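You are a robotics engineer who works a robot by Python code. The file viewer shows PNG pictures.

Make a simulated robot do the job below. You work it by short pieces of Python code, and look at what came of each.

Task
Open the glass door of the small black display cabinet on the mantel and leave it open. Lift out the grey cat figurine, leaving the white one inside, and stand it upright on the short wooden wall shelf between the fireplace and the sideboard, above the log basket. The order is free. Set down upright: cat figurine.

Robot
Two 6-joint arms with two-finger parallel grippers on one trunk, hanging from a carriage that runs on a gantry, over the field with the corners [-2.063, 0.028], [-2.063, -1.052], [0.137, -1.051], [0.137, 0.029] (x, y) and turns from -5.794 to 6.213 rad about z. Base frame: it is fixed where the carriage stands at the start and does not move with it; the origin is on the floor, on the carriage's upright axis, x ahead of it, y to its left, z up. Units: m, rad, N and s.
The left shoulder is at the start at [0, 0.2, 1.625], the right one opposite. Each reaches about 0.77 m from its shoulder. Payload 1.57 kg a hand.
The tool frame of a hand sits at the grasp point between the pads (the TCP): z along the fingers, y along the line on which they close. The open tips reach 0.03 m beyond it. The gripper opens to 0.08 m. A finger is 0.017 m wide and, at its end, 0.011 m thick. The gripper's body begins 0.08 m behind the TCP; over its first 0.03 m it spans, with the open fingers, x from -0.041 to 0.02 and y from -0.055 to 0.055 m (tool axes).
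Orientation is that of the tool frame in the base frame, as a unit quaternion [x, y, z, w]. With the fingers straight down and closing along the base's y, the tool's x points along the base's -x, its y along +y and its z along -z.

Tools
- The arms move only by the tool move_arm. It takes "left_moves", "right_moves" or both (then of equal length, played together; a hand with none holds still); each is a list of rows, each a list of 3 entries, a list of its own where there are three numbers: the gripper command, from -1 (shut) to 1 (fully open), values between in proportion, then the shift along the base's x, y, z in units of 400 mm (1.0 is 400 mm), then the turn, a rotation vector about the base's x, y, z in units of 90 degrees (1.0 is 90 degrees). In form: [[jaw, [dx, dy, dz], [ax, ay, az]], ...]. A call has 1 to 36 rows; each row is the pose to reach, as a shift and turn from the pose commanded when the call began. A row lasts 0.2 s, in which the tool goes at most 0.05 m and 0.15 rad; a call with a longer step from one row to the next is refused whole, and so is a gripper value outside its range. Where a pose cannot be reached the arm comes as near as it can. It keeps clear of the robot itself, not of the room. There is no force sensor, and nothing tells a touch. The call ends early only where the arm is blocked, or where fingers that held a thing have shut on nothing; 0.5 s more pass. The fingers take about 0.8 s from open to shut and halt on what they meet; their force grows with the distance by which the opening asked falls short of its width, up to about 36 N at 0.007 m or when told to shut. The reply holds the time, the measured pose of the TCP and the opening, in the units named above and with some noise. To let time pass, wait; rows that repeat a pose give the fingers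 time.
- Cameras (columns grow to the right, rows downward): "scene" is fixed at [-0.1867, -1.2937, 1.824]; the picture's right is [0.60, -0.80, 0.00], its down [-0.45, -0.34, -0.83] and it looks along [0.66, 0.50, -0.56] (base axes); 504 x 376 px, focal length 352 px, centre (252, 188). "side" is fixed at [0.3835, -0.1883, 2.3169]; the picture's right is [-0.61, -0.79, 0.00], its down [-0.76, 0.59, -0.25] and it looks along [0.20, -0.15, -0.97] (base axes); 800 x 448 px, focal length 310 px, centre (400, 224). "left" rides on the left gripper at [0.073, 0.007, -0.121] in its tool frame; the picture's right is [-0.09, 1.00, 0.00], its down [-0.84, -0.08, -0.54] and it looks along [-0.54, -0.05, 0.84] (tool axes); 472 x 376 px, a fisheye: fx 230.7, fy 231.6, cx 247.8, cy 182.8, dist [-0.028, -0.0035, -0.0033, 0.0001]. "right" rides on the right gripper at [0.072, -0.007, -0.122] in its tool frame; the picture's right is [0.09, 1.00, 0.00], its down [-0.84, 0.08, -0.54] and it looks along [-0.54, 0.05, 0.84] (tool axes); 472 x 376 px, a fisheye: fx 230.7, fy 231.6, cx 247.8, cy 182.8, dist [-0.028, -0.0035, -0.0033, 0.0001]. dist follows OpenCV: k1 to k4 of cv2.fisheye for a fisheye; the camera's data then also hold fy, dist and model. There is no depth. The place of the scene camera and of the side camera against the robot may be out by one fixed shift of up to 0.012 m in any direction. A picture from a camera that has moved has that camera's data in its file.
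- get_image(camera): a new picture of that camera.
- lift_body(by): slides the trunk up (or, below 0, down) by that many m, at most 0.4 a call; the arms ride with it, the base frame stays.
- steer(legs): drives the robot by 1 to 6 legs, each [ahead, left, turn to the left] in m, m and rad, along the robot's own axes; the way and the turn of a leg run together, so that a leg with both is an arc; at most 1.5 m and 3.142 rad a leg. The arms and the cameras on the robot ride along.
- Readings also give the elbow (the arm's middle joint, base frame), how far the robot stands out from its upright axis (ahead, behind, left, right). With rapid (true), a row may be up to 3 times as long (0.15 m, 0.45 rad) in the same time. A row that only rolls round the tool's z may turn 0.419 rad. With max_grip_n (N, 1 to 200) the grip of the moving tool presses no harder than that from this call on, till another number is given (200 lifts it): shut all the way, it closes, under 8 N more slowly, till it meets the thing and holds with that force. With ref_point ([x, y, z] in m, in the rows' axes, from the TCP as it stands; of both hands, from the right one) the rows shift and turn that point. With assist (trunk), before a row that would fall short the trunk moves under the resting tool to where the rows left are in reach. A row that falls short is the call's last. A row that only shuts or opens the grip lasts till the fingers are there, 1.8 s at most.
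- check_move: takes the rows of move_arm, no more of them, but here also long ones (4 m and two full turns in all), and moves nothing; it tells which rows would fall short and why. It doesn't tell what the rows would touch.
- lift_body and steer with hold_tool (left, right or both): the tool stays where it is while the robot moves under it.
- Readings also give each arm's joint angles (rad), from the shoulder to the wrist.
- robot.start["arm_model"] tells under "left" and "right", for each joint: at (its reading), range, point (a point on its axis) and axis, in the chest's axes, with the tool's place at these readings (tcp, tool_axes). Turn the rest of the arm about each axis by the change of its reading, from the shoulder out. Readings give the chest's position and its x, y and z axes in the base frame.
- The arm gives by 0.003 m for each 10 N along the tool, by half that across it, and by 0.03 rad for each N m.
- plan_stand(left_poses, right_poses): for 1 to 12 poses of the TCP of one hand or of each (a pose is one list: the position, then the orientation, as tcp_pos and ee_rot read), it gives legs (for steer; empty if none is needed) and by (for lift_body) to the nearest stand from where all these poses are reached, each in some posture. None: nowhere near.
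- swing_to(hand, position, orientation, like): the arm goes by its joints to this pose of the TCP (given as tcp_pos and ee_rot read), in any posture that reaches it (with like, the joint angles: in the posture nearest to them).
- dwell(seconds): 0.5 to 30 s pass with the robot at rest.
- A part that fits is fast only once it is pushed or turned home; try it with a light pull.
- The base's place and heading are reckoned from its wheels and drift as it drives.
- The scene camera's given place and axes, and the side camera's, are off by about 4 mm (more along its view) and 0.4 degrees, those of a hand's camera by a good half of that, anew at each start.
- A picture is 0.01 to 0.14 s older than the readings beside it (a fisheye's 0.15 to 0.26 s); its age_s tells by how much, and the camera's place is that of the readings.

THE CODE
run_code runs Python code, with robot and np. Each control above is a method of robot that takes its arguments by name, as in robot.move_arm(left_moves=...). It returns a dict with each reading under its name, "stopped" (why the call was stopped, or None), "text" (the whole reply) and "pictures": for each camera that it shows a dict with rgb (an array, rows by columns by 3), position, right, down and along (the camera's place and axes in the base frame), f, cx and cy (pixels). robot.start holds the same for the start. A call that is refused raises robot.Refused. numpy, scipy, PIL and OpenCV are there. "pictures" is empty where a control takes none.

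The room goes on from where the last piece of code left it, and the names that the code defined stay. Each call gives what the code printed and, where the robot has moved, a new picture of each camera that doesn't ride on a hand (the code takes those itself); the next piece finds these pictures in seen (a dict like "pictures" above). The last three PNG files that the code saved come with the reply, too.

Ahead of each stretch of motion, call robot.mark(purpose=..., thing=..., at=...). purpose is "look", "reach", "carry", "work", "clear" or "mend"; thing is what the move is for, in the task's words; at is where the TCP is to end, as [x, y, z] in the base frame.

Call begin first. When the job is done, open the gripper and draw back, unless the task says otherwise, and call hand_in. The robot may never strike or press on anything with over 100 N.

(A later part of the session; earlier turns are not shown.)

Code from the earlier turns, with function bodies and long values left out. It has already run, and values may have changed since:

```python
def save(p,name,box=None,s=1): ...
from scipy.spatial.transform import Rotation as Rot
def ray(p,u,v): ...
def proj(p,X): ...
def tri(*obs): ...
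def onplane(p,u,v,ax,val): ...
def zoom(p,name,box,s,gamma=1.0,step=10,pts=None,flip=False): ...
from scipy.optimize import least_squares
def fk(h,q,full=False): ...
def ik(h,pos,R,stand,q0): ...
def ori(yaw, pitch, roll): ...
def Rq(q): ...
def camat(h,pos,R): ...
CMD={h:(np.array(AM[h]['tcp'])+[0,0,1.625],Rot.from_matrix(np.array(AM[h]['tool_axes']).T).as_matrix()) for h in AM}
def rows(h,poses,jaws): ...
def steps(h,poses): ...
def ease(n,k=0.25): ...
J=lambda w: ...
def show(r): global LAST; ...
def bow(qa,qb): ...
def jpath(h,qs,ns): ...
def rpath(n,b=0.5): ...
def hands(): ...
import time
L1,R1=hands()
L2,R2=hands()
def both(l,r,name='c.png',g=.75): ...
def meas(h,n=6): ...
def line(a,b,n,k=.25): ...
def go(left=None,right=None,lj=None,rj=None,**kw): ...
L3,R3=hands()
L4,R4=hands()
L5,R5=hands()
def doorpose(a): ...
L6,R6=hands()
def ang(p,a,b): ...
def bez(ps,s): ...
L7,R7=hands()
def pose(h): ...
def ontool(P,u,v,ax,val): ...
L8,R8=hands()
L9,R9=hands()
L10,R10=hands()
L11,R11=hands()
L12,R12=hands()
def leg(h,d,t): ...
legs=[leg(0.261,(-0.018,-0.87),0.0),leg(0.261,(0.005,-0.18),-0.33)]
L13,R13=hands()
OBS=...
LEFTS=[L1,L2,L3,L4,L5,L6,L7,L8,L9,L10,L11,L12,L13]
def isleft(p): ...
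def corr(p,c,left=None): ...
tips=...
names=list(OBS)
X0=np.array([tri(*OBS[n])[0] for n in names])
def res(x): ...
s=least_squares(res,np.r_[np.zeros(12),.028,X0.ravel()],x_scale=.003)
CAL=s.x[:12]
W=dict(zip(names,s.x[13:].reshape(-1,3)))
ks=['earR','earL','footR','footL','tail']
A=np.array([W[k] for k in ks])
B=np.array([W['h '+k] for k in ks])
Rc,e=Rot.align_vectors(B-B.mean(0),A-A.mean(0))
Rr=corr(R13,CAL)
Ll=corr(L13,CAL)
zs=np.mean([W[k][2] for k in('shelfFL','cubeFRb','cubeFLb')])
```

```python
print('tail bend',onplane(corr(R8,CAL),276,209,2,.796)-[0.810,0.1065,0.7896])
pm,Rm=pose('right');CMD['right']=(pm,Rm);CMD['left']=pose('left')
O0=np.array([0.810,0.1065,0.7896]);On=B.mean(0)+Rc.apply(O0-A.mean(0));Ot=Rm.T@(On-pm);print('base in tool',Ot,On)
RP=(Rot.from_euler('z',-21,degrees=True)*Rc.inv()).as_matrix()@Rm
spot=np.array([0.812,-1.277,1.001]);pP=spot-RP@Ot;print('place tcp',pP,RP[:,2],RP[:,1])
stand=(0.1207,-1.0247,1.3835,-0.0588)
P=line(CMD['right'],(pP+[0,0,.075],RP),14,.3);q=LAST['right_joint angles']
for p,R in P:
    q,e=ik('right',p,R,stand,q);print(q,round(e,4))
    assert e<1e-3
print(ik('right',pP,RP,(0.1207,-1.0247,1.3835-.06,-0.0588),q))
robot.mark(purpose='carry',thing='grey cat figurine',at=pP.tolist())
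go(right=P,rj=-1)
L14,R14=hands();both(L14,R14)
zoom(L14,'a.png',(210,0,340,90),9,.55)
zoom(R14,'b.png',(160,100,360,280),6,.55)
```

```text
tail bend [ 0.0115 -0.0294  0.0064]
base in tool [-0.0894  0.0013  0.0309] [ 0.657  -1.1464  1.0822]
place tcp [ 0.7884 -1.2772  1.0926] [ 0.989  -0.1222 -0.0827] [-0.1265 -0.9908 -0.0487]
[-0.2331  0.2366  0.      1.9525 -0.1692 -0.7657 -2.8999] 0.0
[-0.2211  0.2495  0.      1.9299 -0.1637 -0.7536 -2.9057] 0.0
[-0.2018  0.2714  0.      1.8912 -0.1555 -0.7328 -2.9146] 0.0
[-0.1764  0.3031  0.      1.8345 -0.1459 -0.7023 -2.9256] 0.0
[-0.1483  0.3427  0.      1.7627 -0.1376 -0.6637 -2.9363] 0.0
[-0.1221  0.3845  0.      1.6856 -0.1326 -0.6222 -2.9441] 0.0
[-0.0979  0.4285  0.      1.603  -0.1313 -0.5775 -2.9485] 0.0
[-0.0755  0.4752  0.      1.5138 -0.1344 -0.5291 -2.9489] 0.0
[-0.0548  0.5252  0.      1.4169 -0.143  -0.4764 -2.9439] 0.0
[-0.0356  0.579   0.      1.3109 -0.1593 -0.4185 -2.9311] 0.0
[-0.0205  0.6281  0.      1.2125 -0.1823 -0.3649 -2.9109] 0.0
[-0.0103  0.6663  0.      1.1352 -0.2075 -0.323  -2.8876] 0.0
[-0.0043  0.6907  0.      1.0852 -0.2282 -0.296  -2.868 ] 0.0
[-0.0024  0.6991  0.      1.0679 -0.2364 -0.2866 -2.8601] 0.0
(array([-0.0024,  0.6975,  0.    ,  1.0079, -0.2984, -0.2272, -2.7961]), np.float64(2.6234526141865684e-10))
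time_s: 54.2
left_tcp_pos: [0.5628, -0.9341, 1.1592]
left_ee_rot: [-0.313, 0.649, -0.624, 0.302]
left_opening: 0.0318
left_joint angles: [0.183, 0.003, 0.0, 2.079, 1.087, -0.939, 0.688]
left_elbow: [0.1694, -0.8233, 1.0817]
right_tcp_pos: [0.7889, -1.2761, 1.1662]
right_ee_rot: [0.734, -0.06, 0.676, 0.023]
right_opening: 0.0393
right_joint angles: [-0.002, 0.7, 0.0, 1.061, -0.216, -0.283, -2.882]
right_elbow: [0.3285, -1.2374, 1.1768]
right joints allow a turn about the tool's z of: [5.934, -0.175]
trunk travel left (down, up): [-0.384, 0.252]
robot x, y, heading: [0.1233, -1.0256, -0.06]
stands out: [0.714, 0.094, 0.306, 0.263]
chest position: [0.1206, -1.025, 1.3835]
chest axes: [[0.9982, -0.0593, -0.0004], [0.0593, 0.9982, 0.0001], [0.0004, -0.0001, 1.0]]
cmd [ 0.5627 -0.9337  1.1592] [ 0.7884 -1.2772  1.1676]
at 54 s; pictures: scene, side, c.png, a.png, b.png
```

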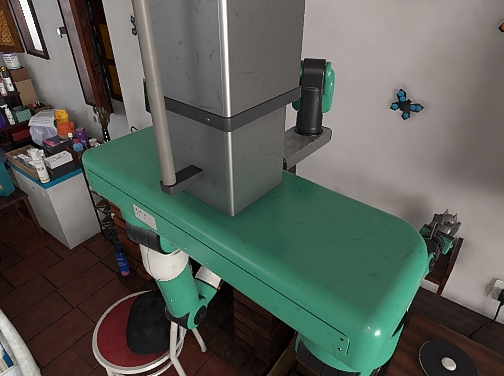

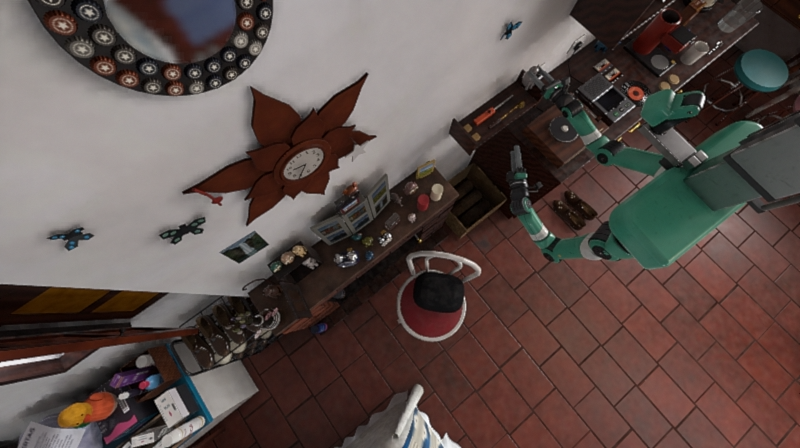

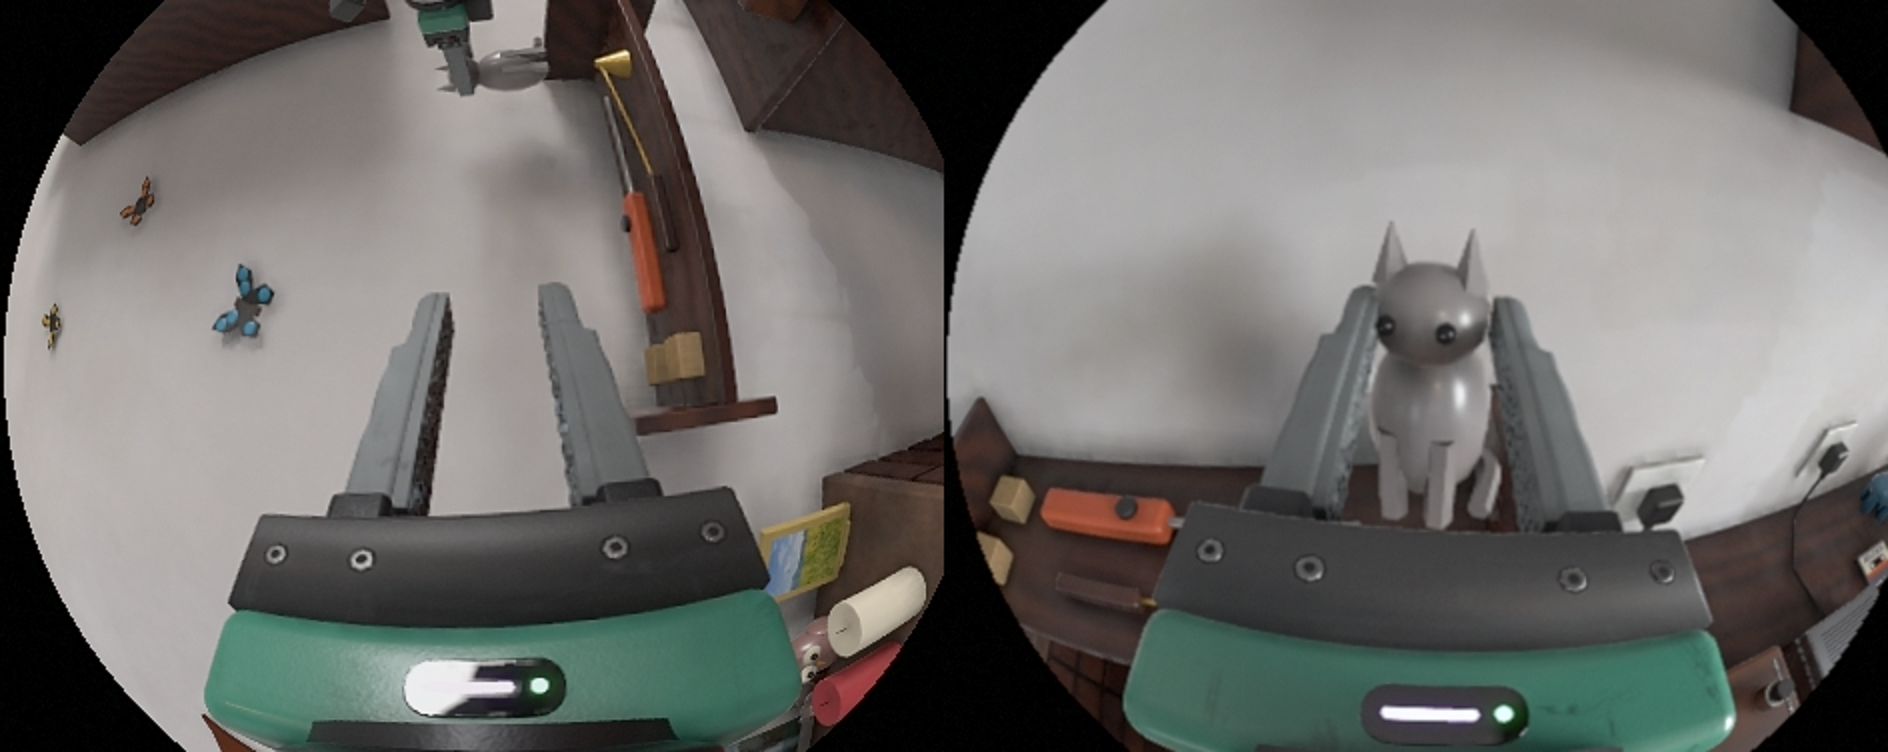

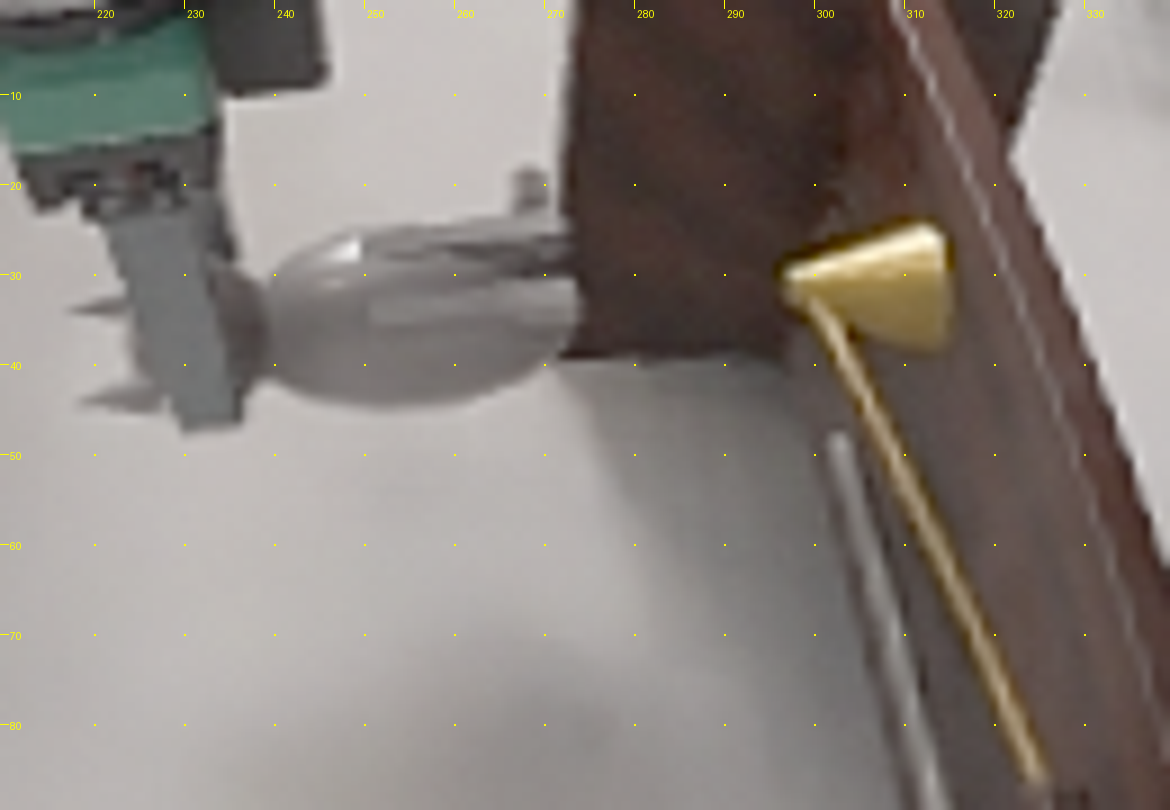

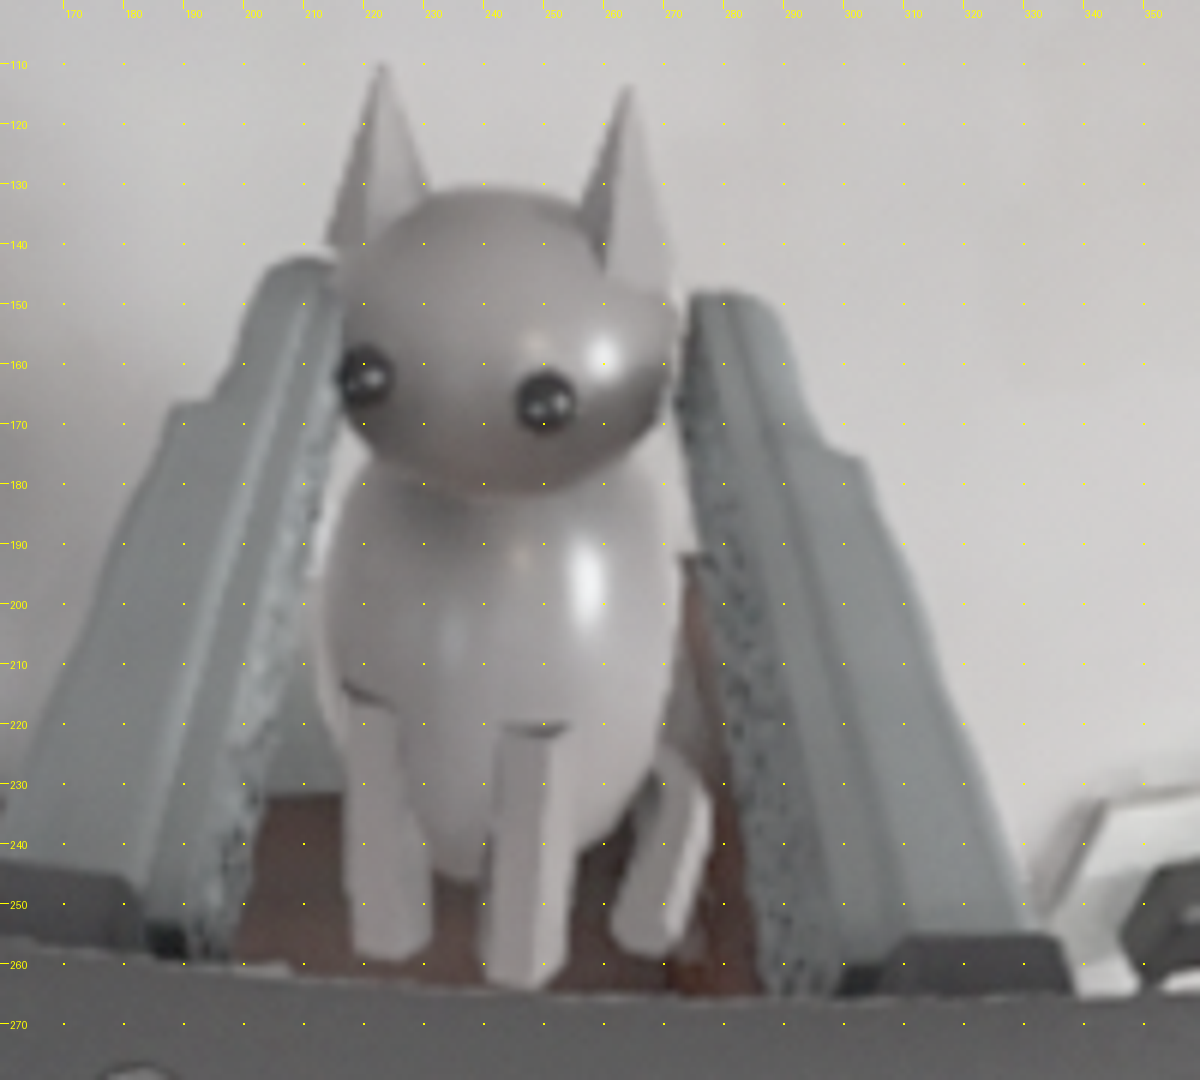

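```python
Rr14=corr(R14,CAL,False)
print('board back top',tri((Rr14,272.5,191.5),(Rr,347.3,138.3)),'lighter tip',tri((Rr14,208,262),(Ll,302.7,47.5)))
r=show(robot.lift_body(by=-0.06));time.sleep(.3)
CMD['right']=(CMD['right'][0]+[0,0,-.06],CMD['right'][1]);CMD['left']=pose('left')
L15,R15=hands();both(L15,R15)
zoom(L15,'a.png',(205,0,315,70),11,.55)
zoom(R15,'b.png',(160,100,360,280),6,.55)
```

```text
board back top (array([ 0.8914, -1.3266,  1.0625]), [0.0004, 0.0004]) lighter tip (array([ 0.8254, -1.2417,  1.0117]), [0.0005, 0.0005])
time_s: 55.7
left_tcp_pos: [0.5619, -0.9334, 1.0986]
left_ee_rot: [-0.313, 0.649, -0.624, 0.302]
left_opening: 0.0318
left_joint angles: [0.185, 0.002, 0.0, 2.082, 1.087, -0.939, 0.689]
left_elbow: [0.1658, -0.8216, 1.0188]
right_tcp_pos: [0.7906, -1.277, 1.1072]
right_ee_rot: [0.734, -0.06, 0.676, 0.023]
right_opening: 0.0393
right_joint angles: [-0.002, 0.703, 0.0, 1.059, -0.215, -0.283, -2.883]
right_elbow: [0.332, -1.2389, 1.1141]
trunk travel left (down, up): [-0.324, 0.312]
robot x, y, heading: [0.1233, -1.0256, -0.06]
stands out: [0.714, 0.094, 0.306, 0.263]
chest position: [0.1214, -1.0264, 1.3246]
chest axes: [[0.9982, -0.0593, -0.0004], [0.0593, 0.9982, 0.0001], [0.0004, -0.0001, 1.0]]
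at 56 s; pictures: scene, side, c.png, a.png, b.png
```

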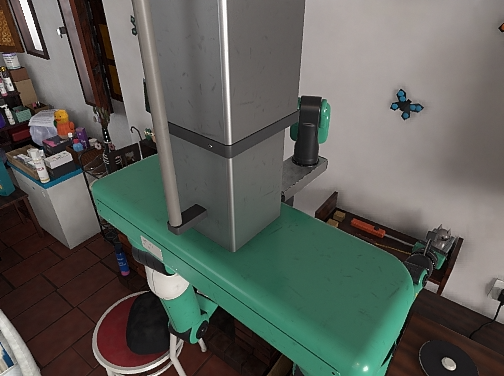

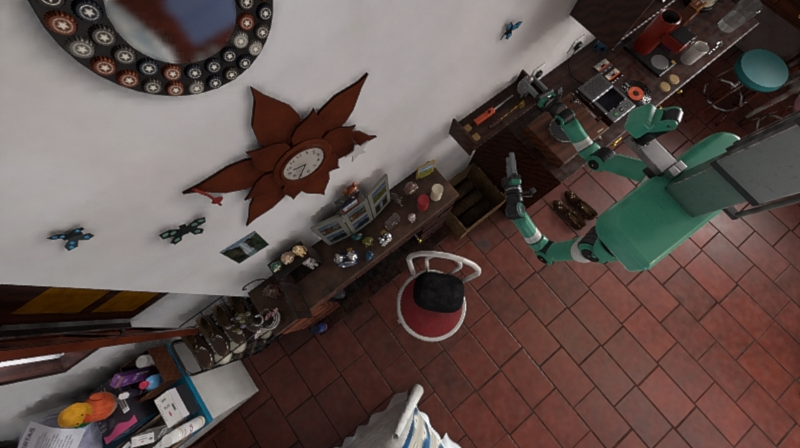

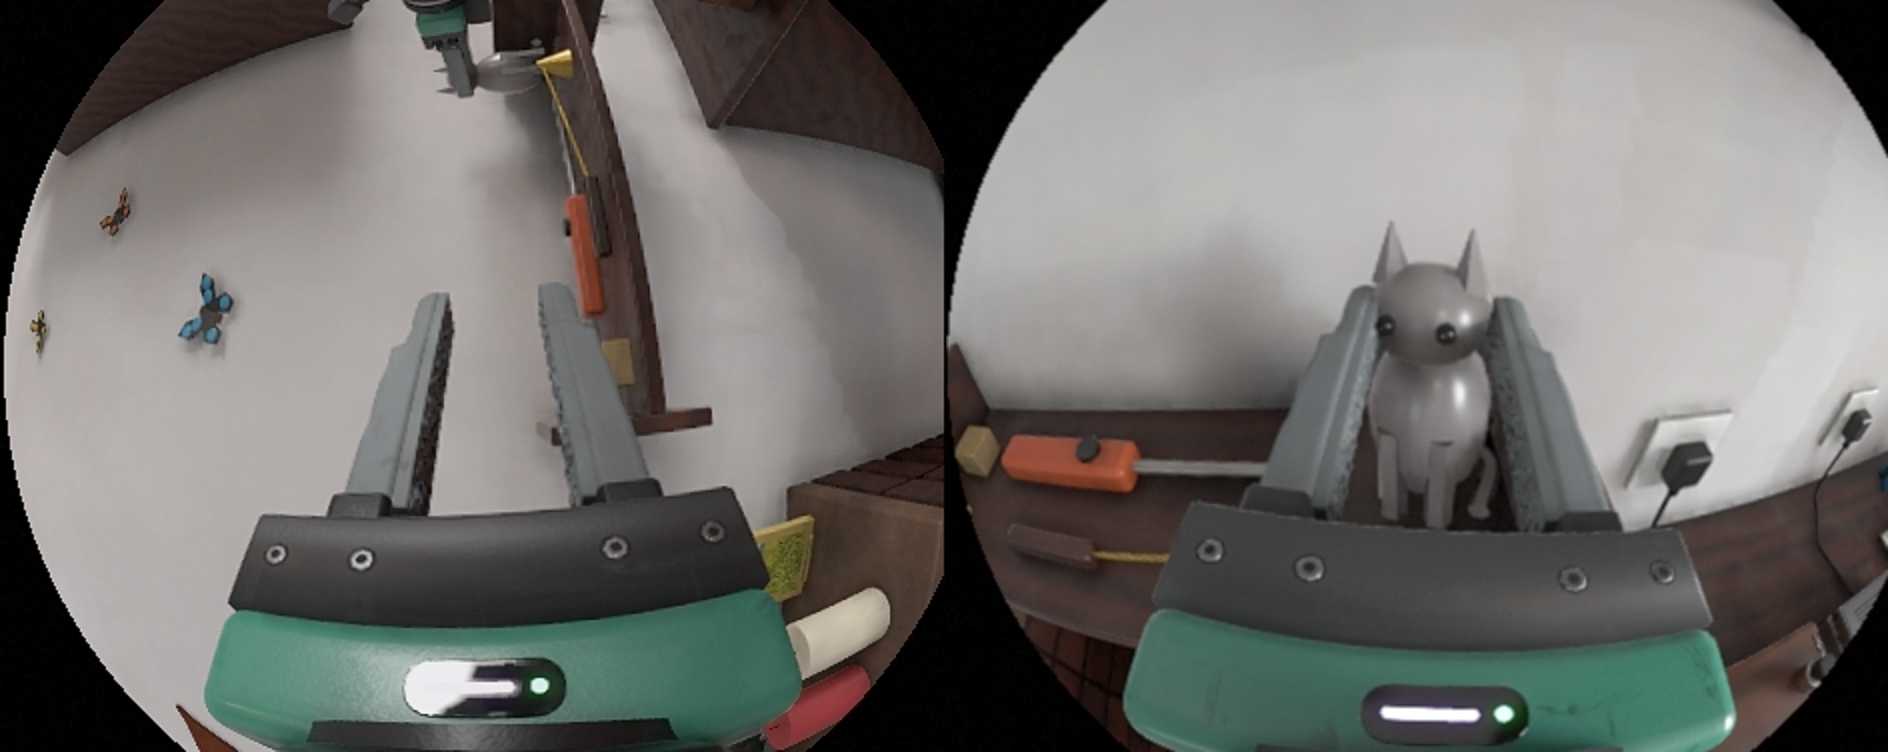

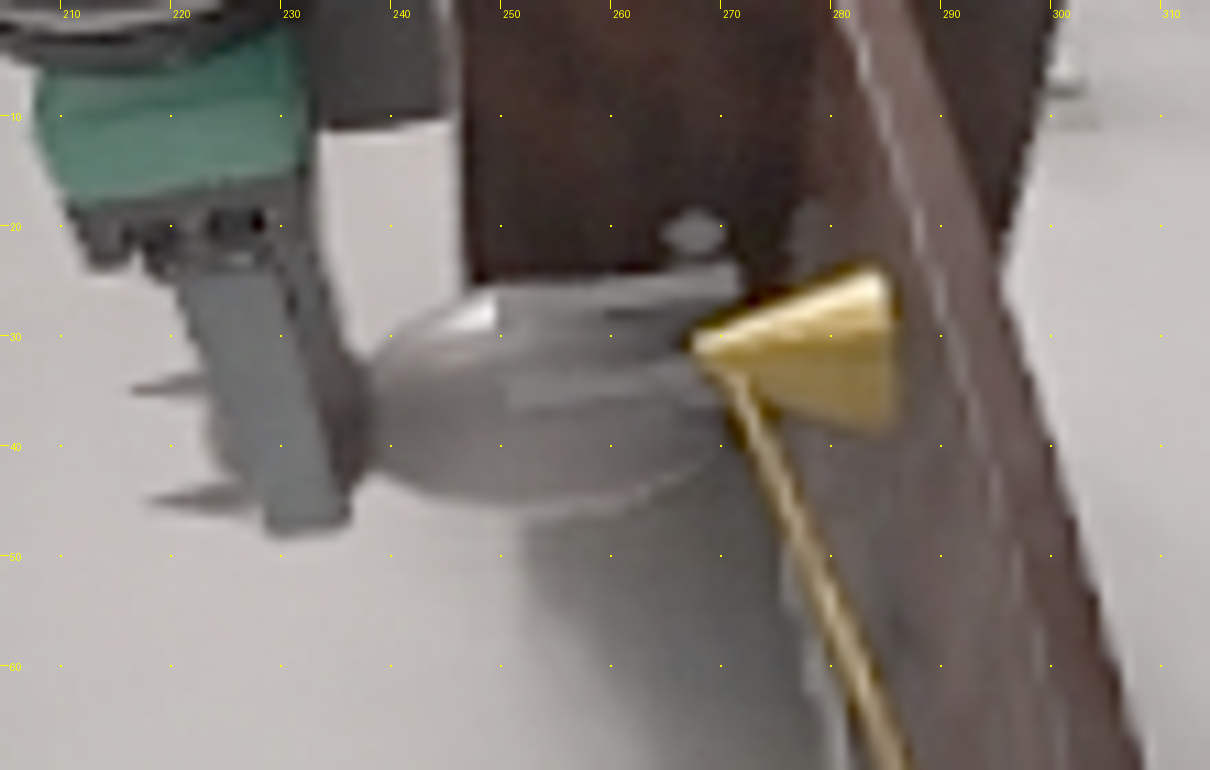

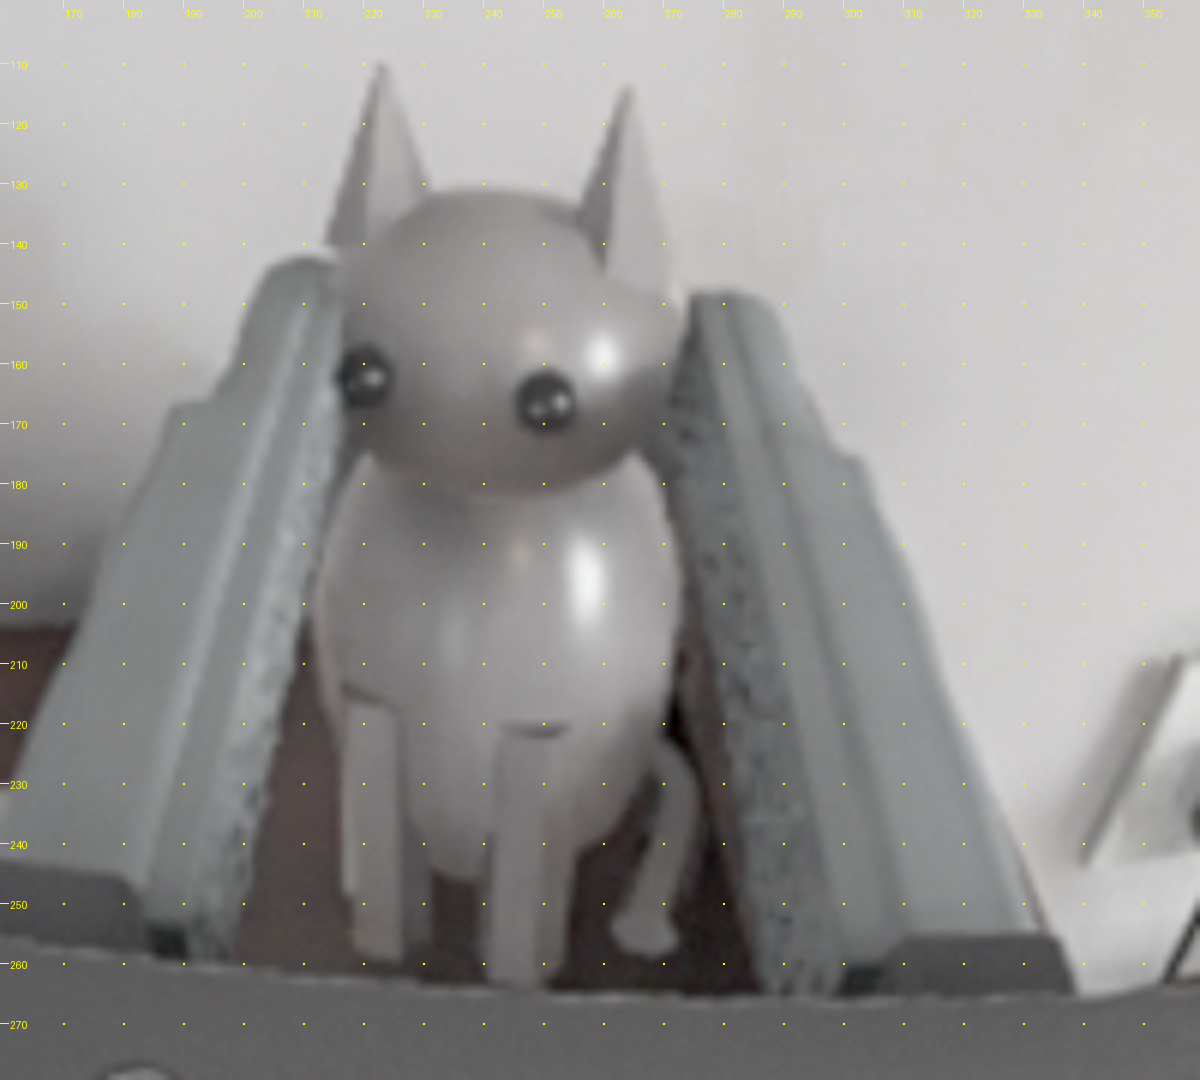

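```python
Ll15=corr(L15,CAL,True);Rr15=corr(R15,CAL,False)
def fitcat(obs,x0):
    def f(x):
        R=Rot.from_euler('ZYX',x[:3],degrees=True)
        return np.concatenate([proj(P,x[3:]+R.apply(W[k]-O0))-[u,v] for k,P,u,v in obs])
    s=least_squares(f,x0,x_scale=[1,1,1,.001,.001,.001]);return s.x,np.abs(s.fun).max()
obs=[('earR',Rr15,264,113.5),('earL',Rr15,223,109.5),('eyeR',Rr15,250.3,166.3),('eyeL',Rr15,220,162),('footR',Rr15,246.3,260.3),('footL',Rr15,224.5,255),('tail',Rr15,267,255),('earR',Ll15,216,35),('earL',Ll15,217.3,45),('footR',Ll15,271.7,25.5),('tail',Ll15,267.5,20.5)]
print(fitcat(obs,[-21,0,0,.812,-1.277,1.016]))
print('shelf edge',onplane(Ll15,283.7,8,0,.727),onplane(Ll15,289,24,0,.727),onplane(Ll15,296,50,0,.727),'cone base',onplane(Ll15,286.2,31.5,0,.751))
print('from above',onplane(Ll,313.7,10,0,.727),onplane(Ll,325.3,40,0,.727),onplane(Ll,315.2,31,0,.751),'cone top',tri((Ll15,267,30.7),(corr(L14,CAL,True),296.2,30)))
```

```text
(array([-19.47  ,   2.6633,  -1.2306,   0.8079,  -1.2788,   1.016 ]), np.float64(1.2916648236169266))
shelf edge [ 0.727  -1.2735  0.9996] [ 0.727  -1.2236  0.9993] [ 0.727  -1.1572  1.0002] cone base [ 0.751  -1.2255  1.0015]
from above [ 0.727  -1.2693  0.9985] [ 0.727  -1.1824  0.9996] [ 0.751  -1.2277  1.0017] cone top (array([ 0.7682, -1.246 ,  1.0344]), [0.0004, 0.0004])
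at 56 s; pictures: none, as the robot has not moved
```

```python
p,R=CMD['right'];tgt=p+[0,0,-.0152]
P=[(p+(tgt-p)*s,R) for s in (.12,.35,.58,.76,.88,.96,1)]
robot.mark(purpose='carry',thing='grey cat figurine',at=tgt.tolist())
go(right=P,rj=-1)
L16,R16=hands()
zoom(L16,'a.png',(205,0,315,70),11,.55)
zoom(R16,'b.png',(160,100,360,280),6,.55)
```

```text
time_s: 57.3
left_tcp_pos: [0.562, -0.9336, 1.0983]
left_ee_rot: [-0.313, 0.649, -0.624, 0.302]
left_opening: 0.0318
left_joint angles: [0.185, 0.002, 0.0, 2.08, 1.087, -0.939, 0.688]
left_elbow: [0.1658, -0.8216, 1.0188]
right_tcp_pos: [0.7893, -1.2767, 1.0943]
right_ee_rot: [0.734, -0.06, 0.677, 0.023]
right_opening: 0.0393
right_joint angles: [-0.002, 0.703, 0.0, 0.998, -0.274, -0.222, -2.82]
right_elbow: [0.3311, -1.2362, 1.1157]
right joints allow a turn about the tool's z of: [5.76, -0.175]
trunk travel left (down, up): [-0.324, 0.312]
robot x, y, heading: [0.1224, -1.0272, -0.06]
stands out: [0.715, 0.094, 0.306, 0.263]
chest position: [0.1215, -1.0266, 1.3246]
chest axes: [[0.9982, -0.0593, -0.0003], [0.0593, 0.9982, 0.0], [0.0003, 0.0, 1.0]]
cmd [ 0.5619 -0.9334  1.0986] [ 0.7884 -1.2772  1.0924]
at 57 s; pictures: scene, side, a.png, b.png
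```

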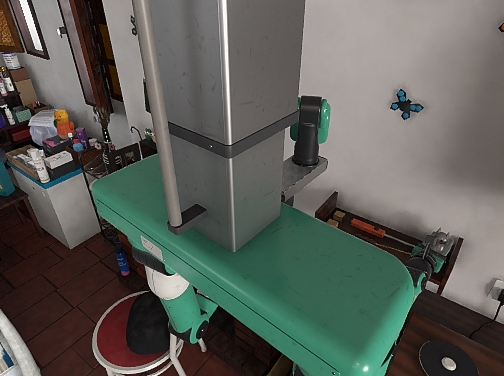

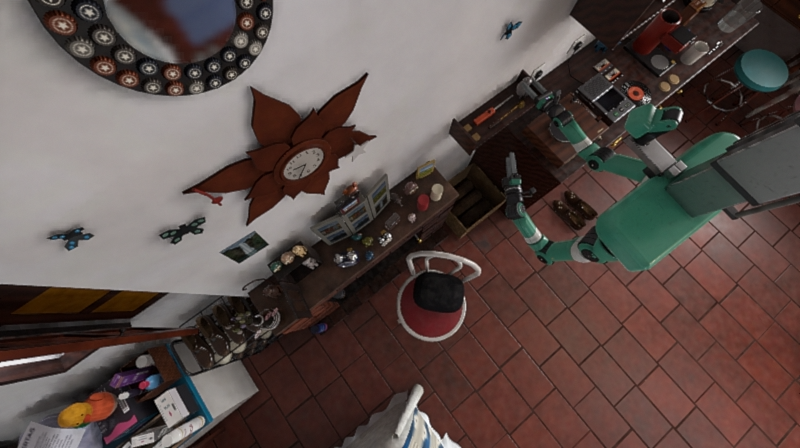

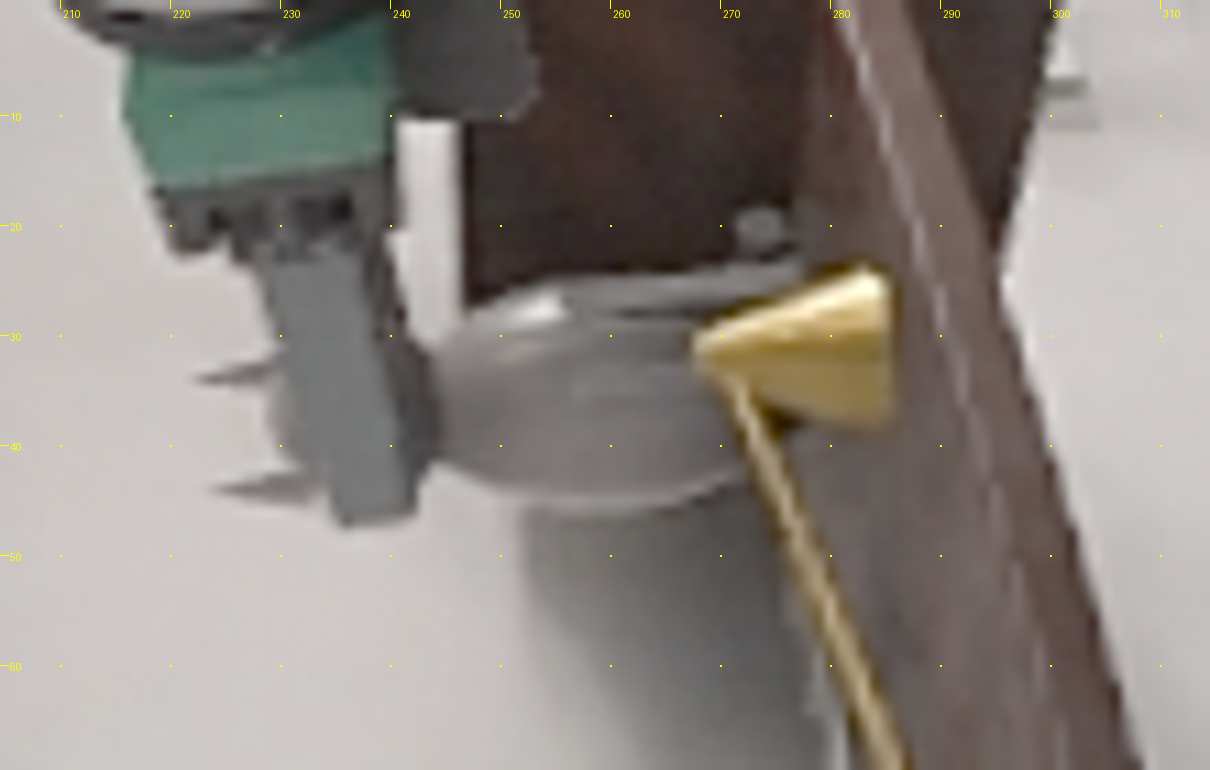

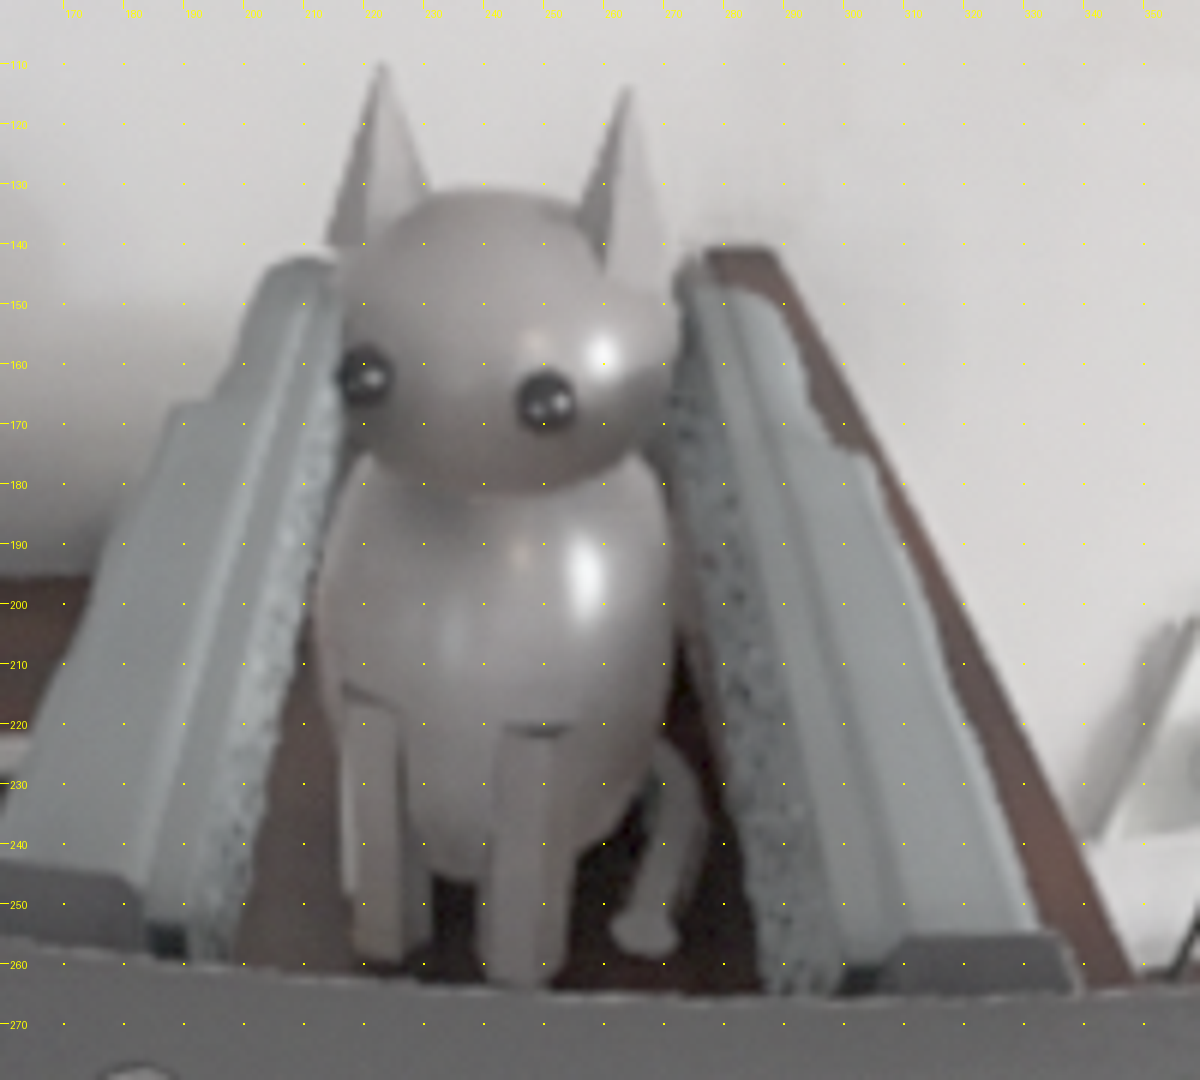

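```python
p,R=CMD['right']
P=[(p+d,R) for d in ([0,0,-.0012],[-.001,0,-.0022],[-.003,0,-.003])]
go(right=P,rj=-1)
L17,R17=hands()
zoom(L17,'a.png',(205,0,315,70),11,.55)
zoom(R17,'b.png',(160,100,360,280),6,.55)
```

```text
time_s: 58.6
left_tcp_pos: [0.5623, -0.9339, 1.0983]
left_ee_rot: [-0.313, 0.648, -0.625, 0.302]
left_opening: 0.0318
left_joint angles: [0.185, 0.002, 0.0, 2.08, 1.087, -0.939, 0.688]
left_elbow: [0.1658, -0.8216, 1.0188]
right_tcp_pos: [0.787, -1.2782, 1.0935]
right_ee_rot: [0.73, -0.06, 0.68, 0.026]
right_opening: 0.0388
right_joint angles: [-0.003, 0.684, 0.0, 1.023, -0.293, -0.218, -2.805]
right_elbow: [0.3243, -1.2371, 1.1113]
right joints allow a turn about the tool's z of: [5.76, -0.175]
trunk travel left (down, up): [-0.324, 0.312]
robot x, y, heading: [0.1224, -1.0272, -0.06]
stands out: [0.711, 0.094, 0.305, 0.263]
chest position: [0.1217, -1.0268, 1.3246]
chest axes: [[0.9982, -0.0593, 0.0], [0.0593, 0.9982, -0.0003], [0.0, 0.0003, 1.0]]
cmd [ 0.5619 -0.9334  1.0986] [ 0.7854 -1.2772  1.0894]
at 59 s; pictures: scene, side, a.png, b.png
```

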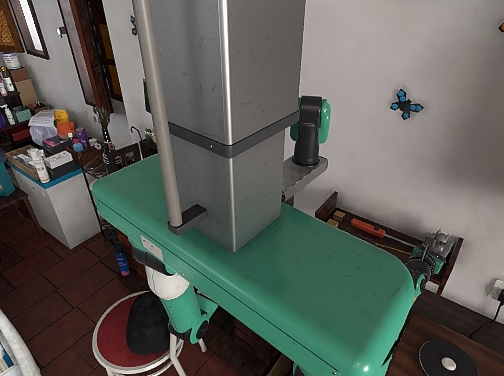

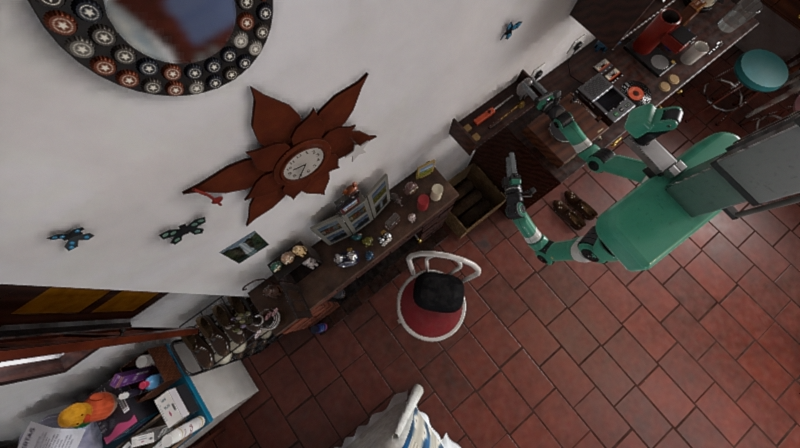

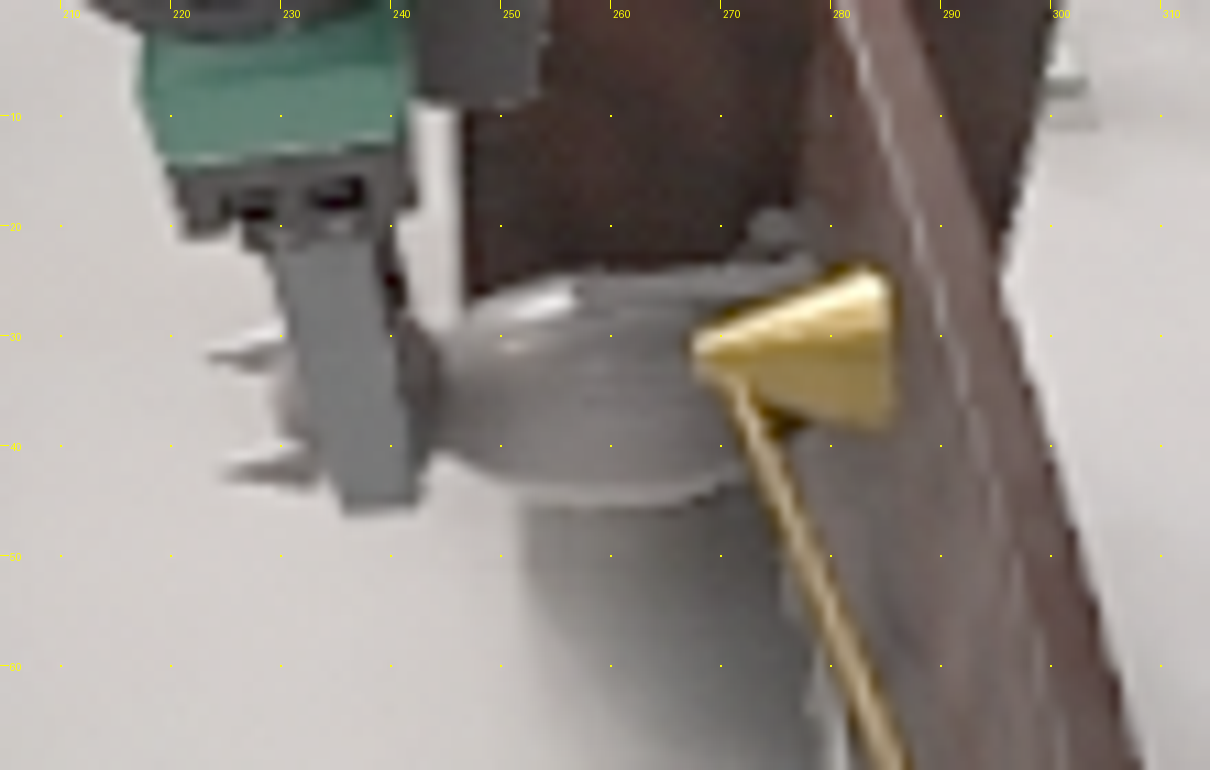

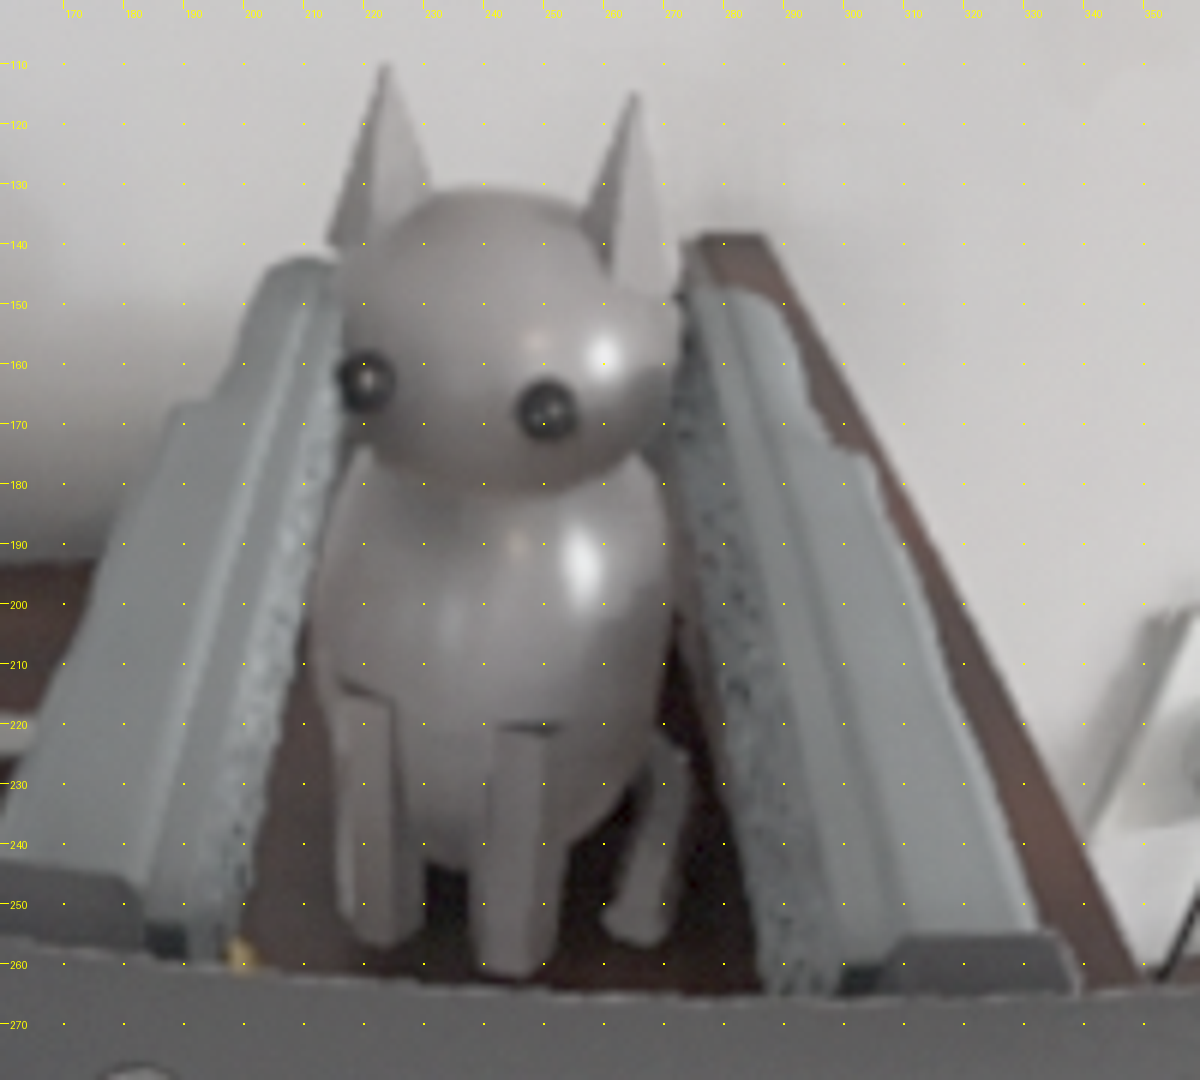

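```python
Ll17=corr(L17,CAL,True);Rr17=corr(R17,CAL,False)
obs=[('earR',Rr17,265,114),('earL',Rr17,223.6,109.5),('eyeR',Rr17,250.5,167.8),('eyeL',Rr17,220.3,163),('footR',Rr17,244.7,258.3),('footL',Rr17,223,252.7),('tail',Rr17,265.3,253.3),('earR',Ll17,223,32),('earL',Ll17,224.3,42.3),('footR',Ll17,278.8,24.8),('tail',Ll17,274.8,20.3)]
x,e=fitcat(obs,[-21,0,0,.812,-1.277,1.0]);print(x,e)
assert abs(x[1])<2 and abs(x[2])<2
p,R=CMD['right']
robot.mark(purpose='clear',thing='grey cat figurine',at=[0.64,-1.258,1.13])
go(right=[(p+[0,0,.002],R)]*1,rj=J(.060))
time.sleep(.6)
L18,R18=hands()
zoom(L18,'a.png',(205,0,315,70),11,.55)
zoom(R18,'b.png',(160,100,360,280),6,.55)
```

```text
[-19.4622   0.3756   0.0158   0.8087  -1.2779   1.0019] 0.5826399460485163
time_s: 59.3
left_tcp_pos: [0.5623, -0.9335, 1.0984]
left_ee_rot: [-0.313, 0.649, -0.625, 0.301]
left_opening: 0.0318
left_joint angles: [0.185, 0.002, 0.0, 2.08, 1.087, -0.939, 0.688]
left_elbow: [0.1646, -0.8236, 1.0212]
right_tcp_pos: [0.7868, -1.2756, 1.0918]
right_ee_rot: [0.732, -0.062, 0.678, 0.024]
right_opening: 0.0599
right_joint angles: [-0.005, 0.684, 0.0, 1.023, -0.293, -0.225, -2.801]
right_elbow: [0.3249, -1.2383, 1.1081]
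right joints allow a turn about the tool's z of: [5.76, -0.175]
trunk travel left (down, up): [-0.324, 0.312]
robot x, y, heading: [0.1225, -1.0271, -0.06]
stands out: [0.712, 0.094, 0.306, 0.263]
chest position: [0.1218, -1.0265, 1.3245]
chest axes: [[0.9982, -0.0592, 0.0], [0.0592, 0.9982, 0.0], [0.0, 0.0, 1.0]]
cmd [ 0.5619 -0.9334  1.0986] [ 0.7854 -1.2772  1.0914]
at 59 s; pictures: scene, side, a.png, b.png
```

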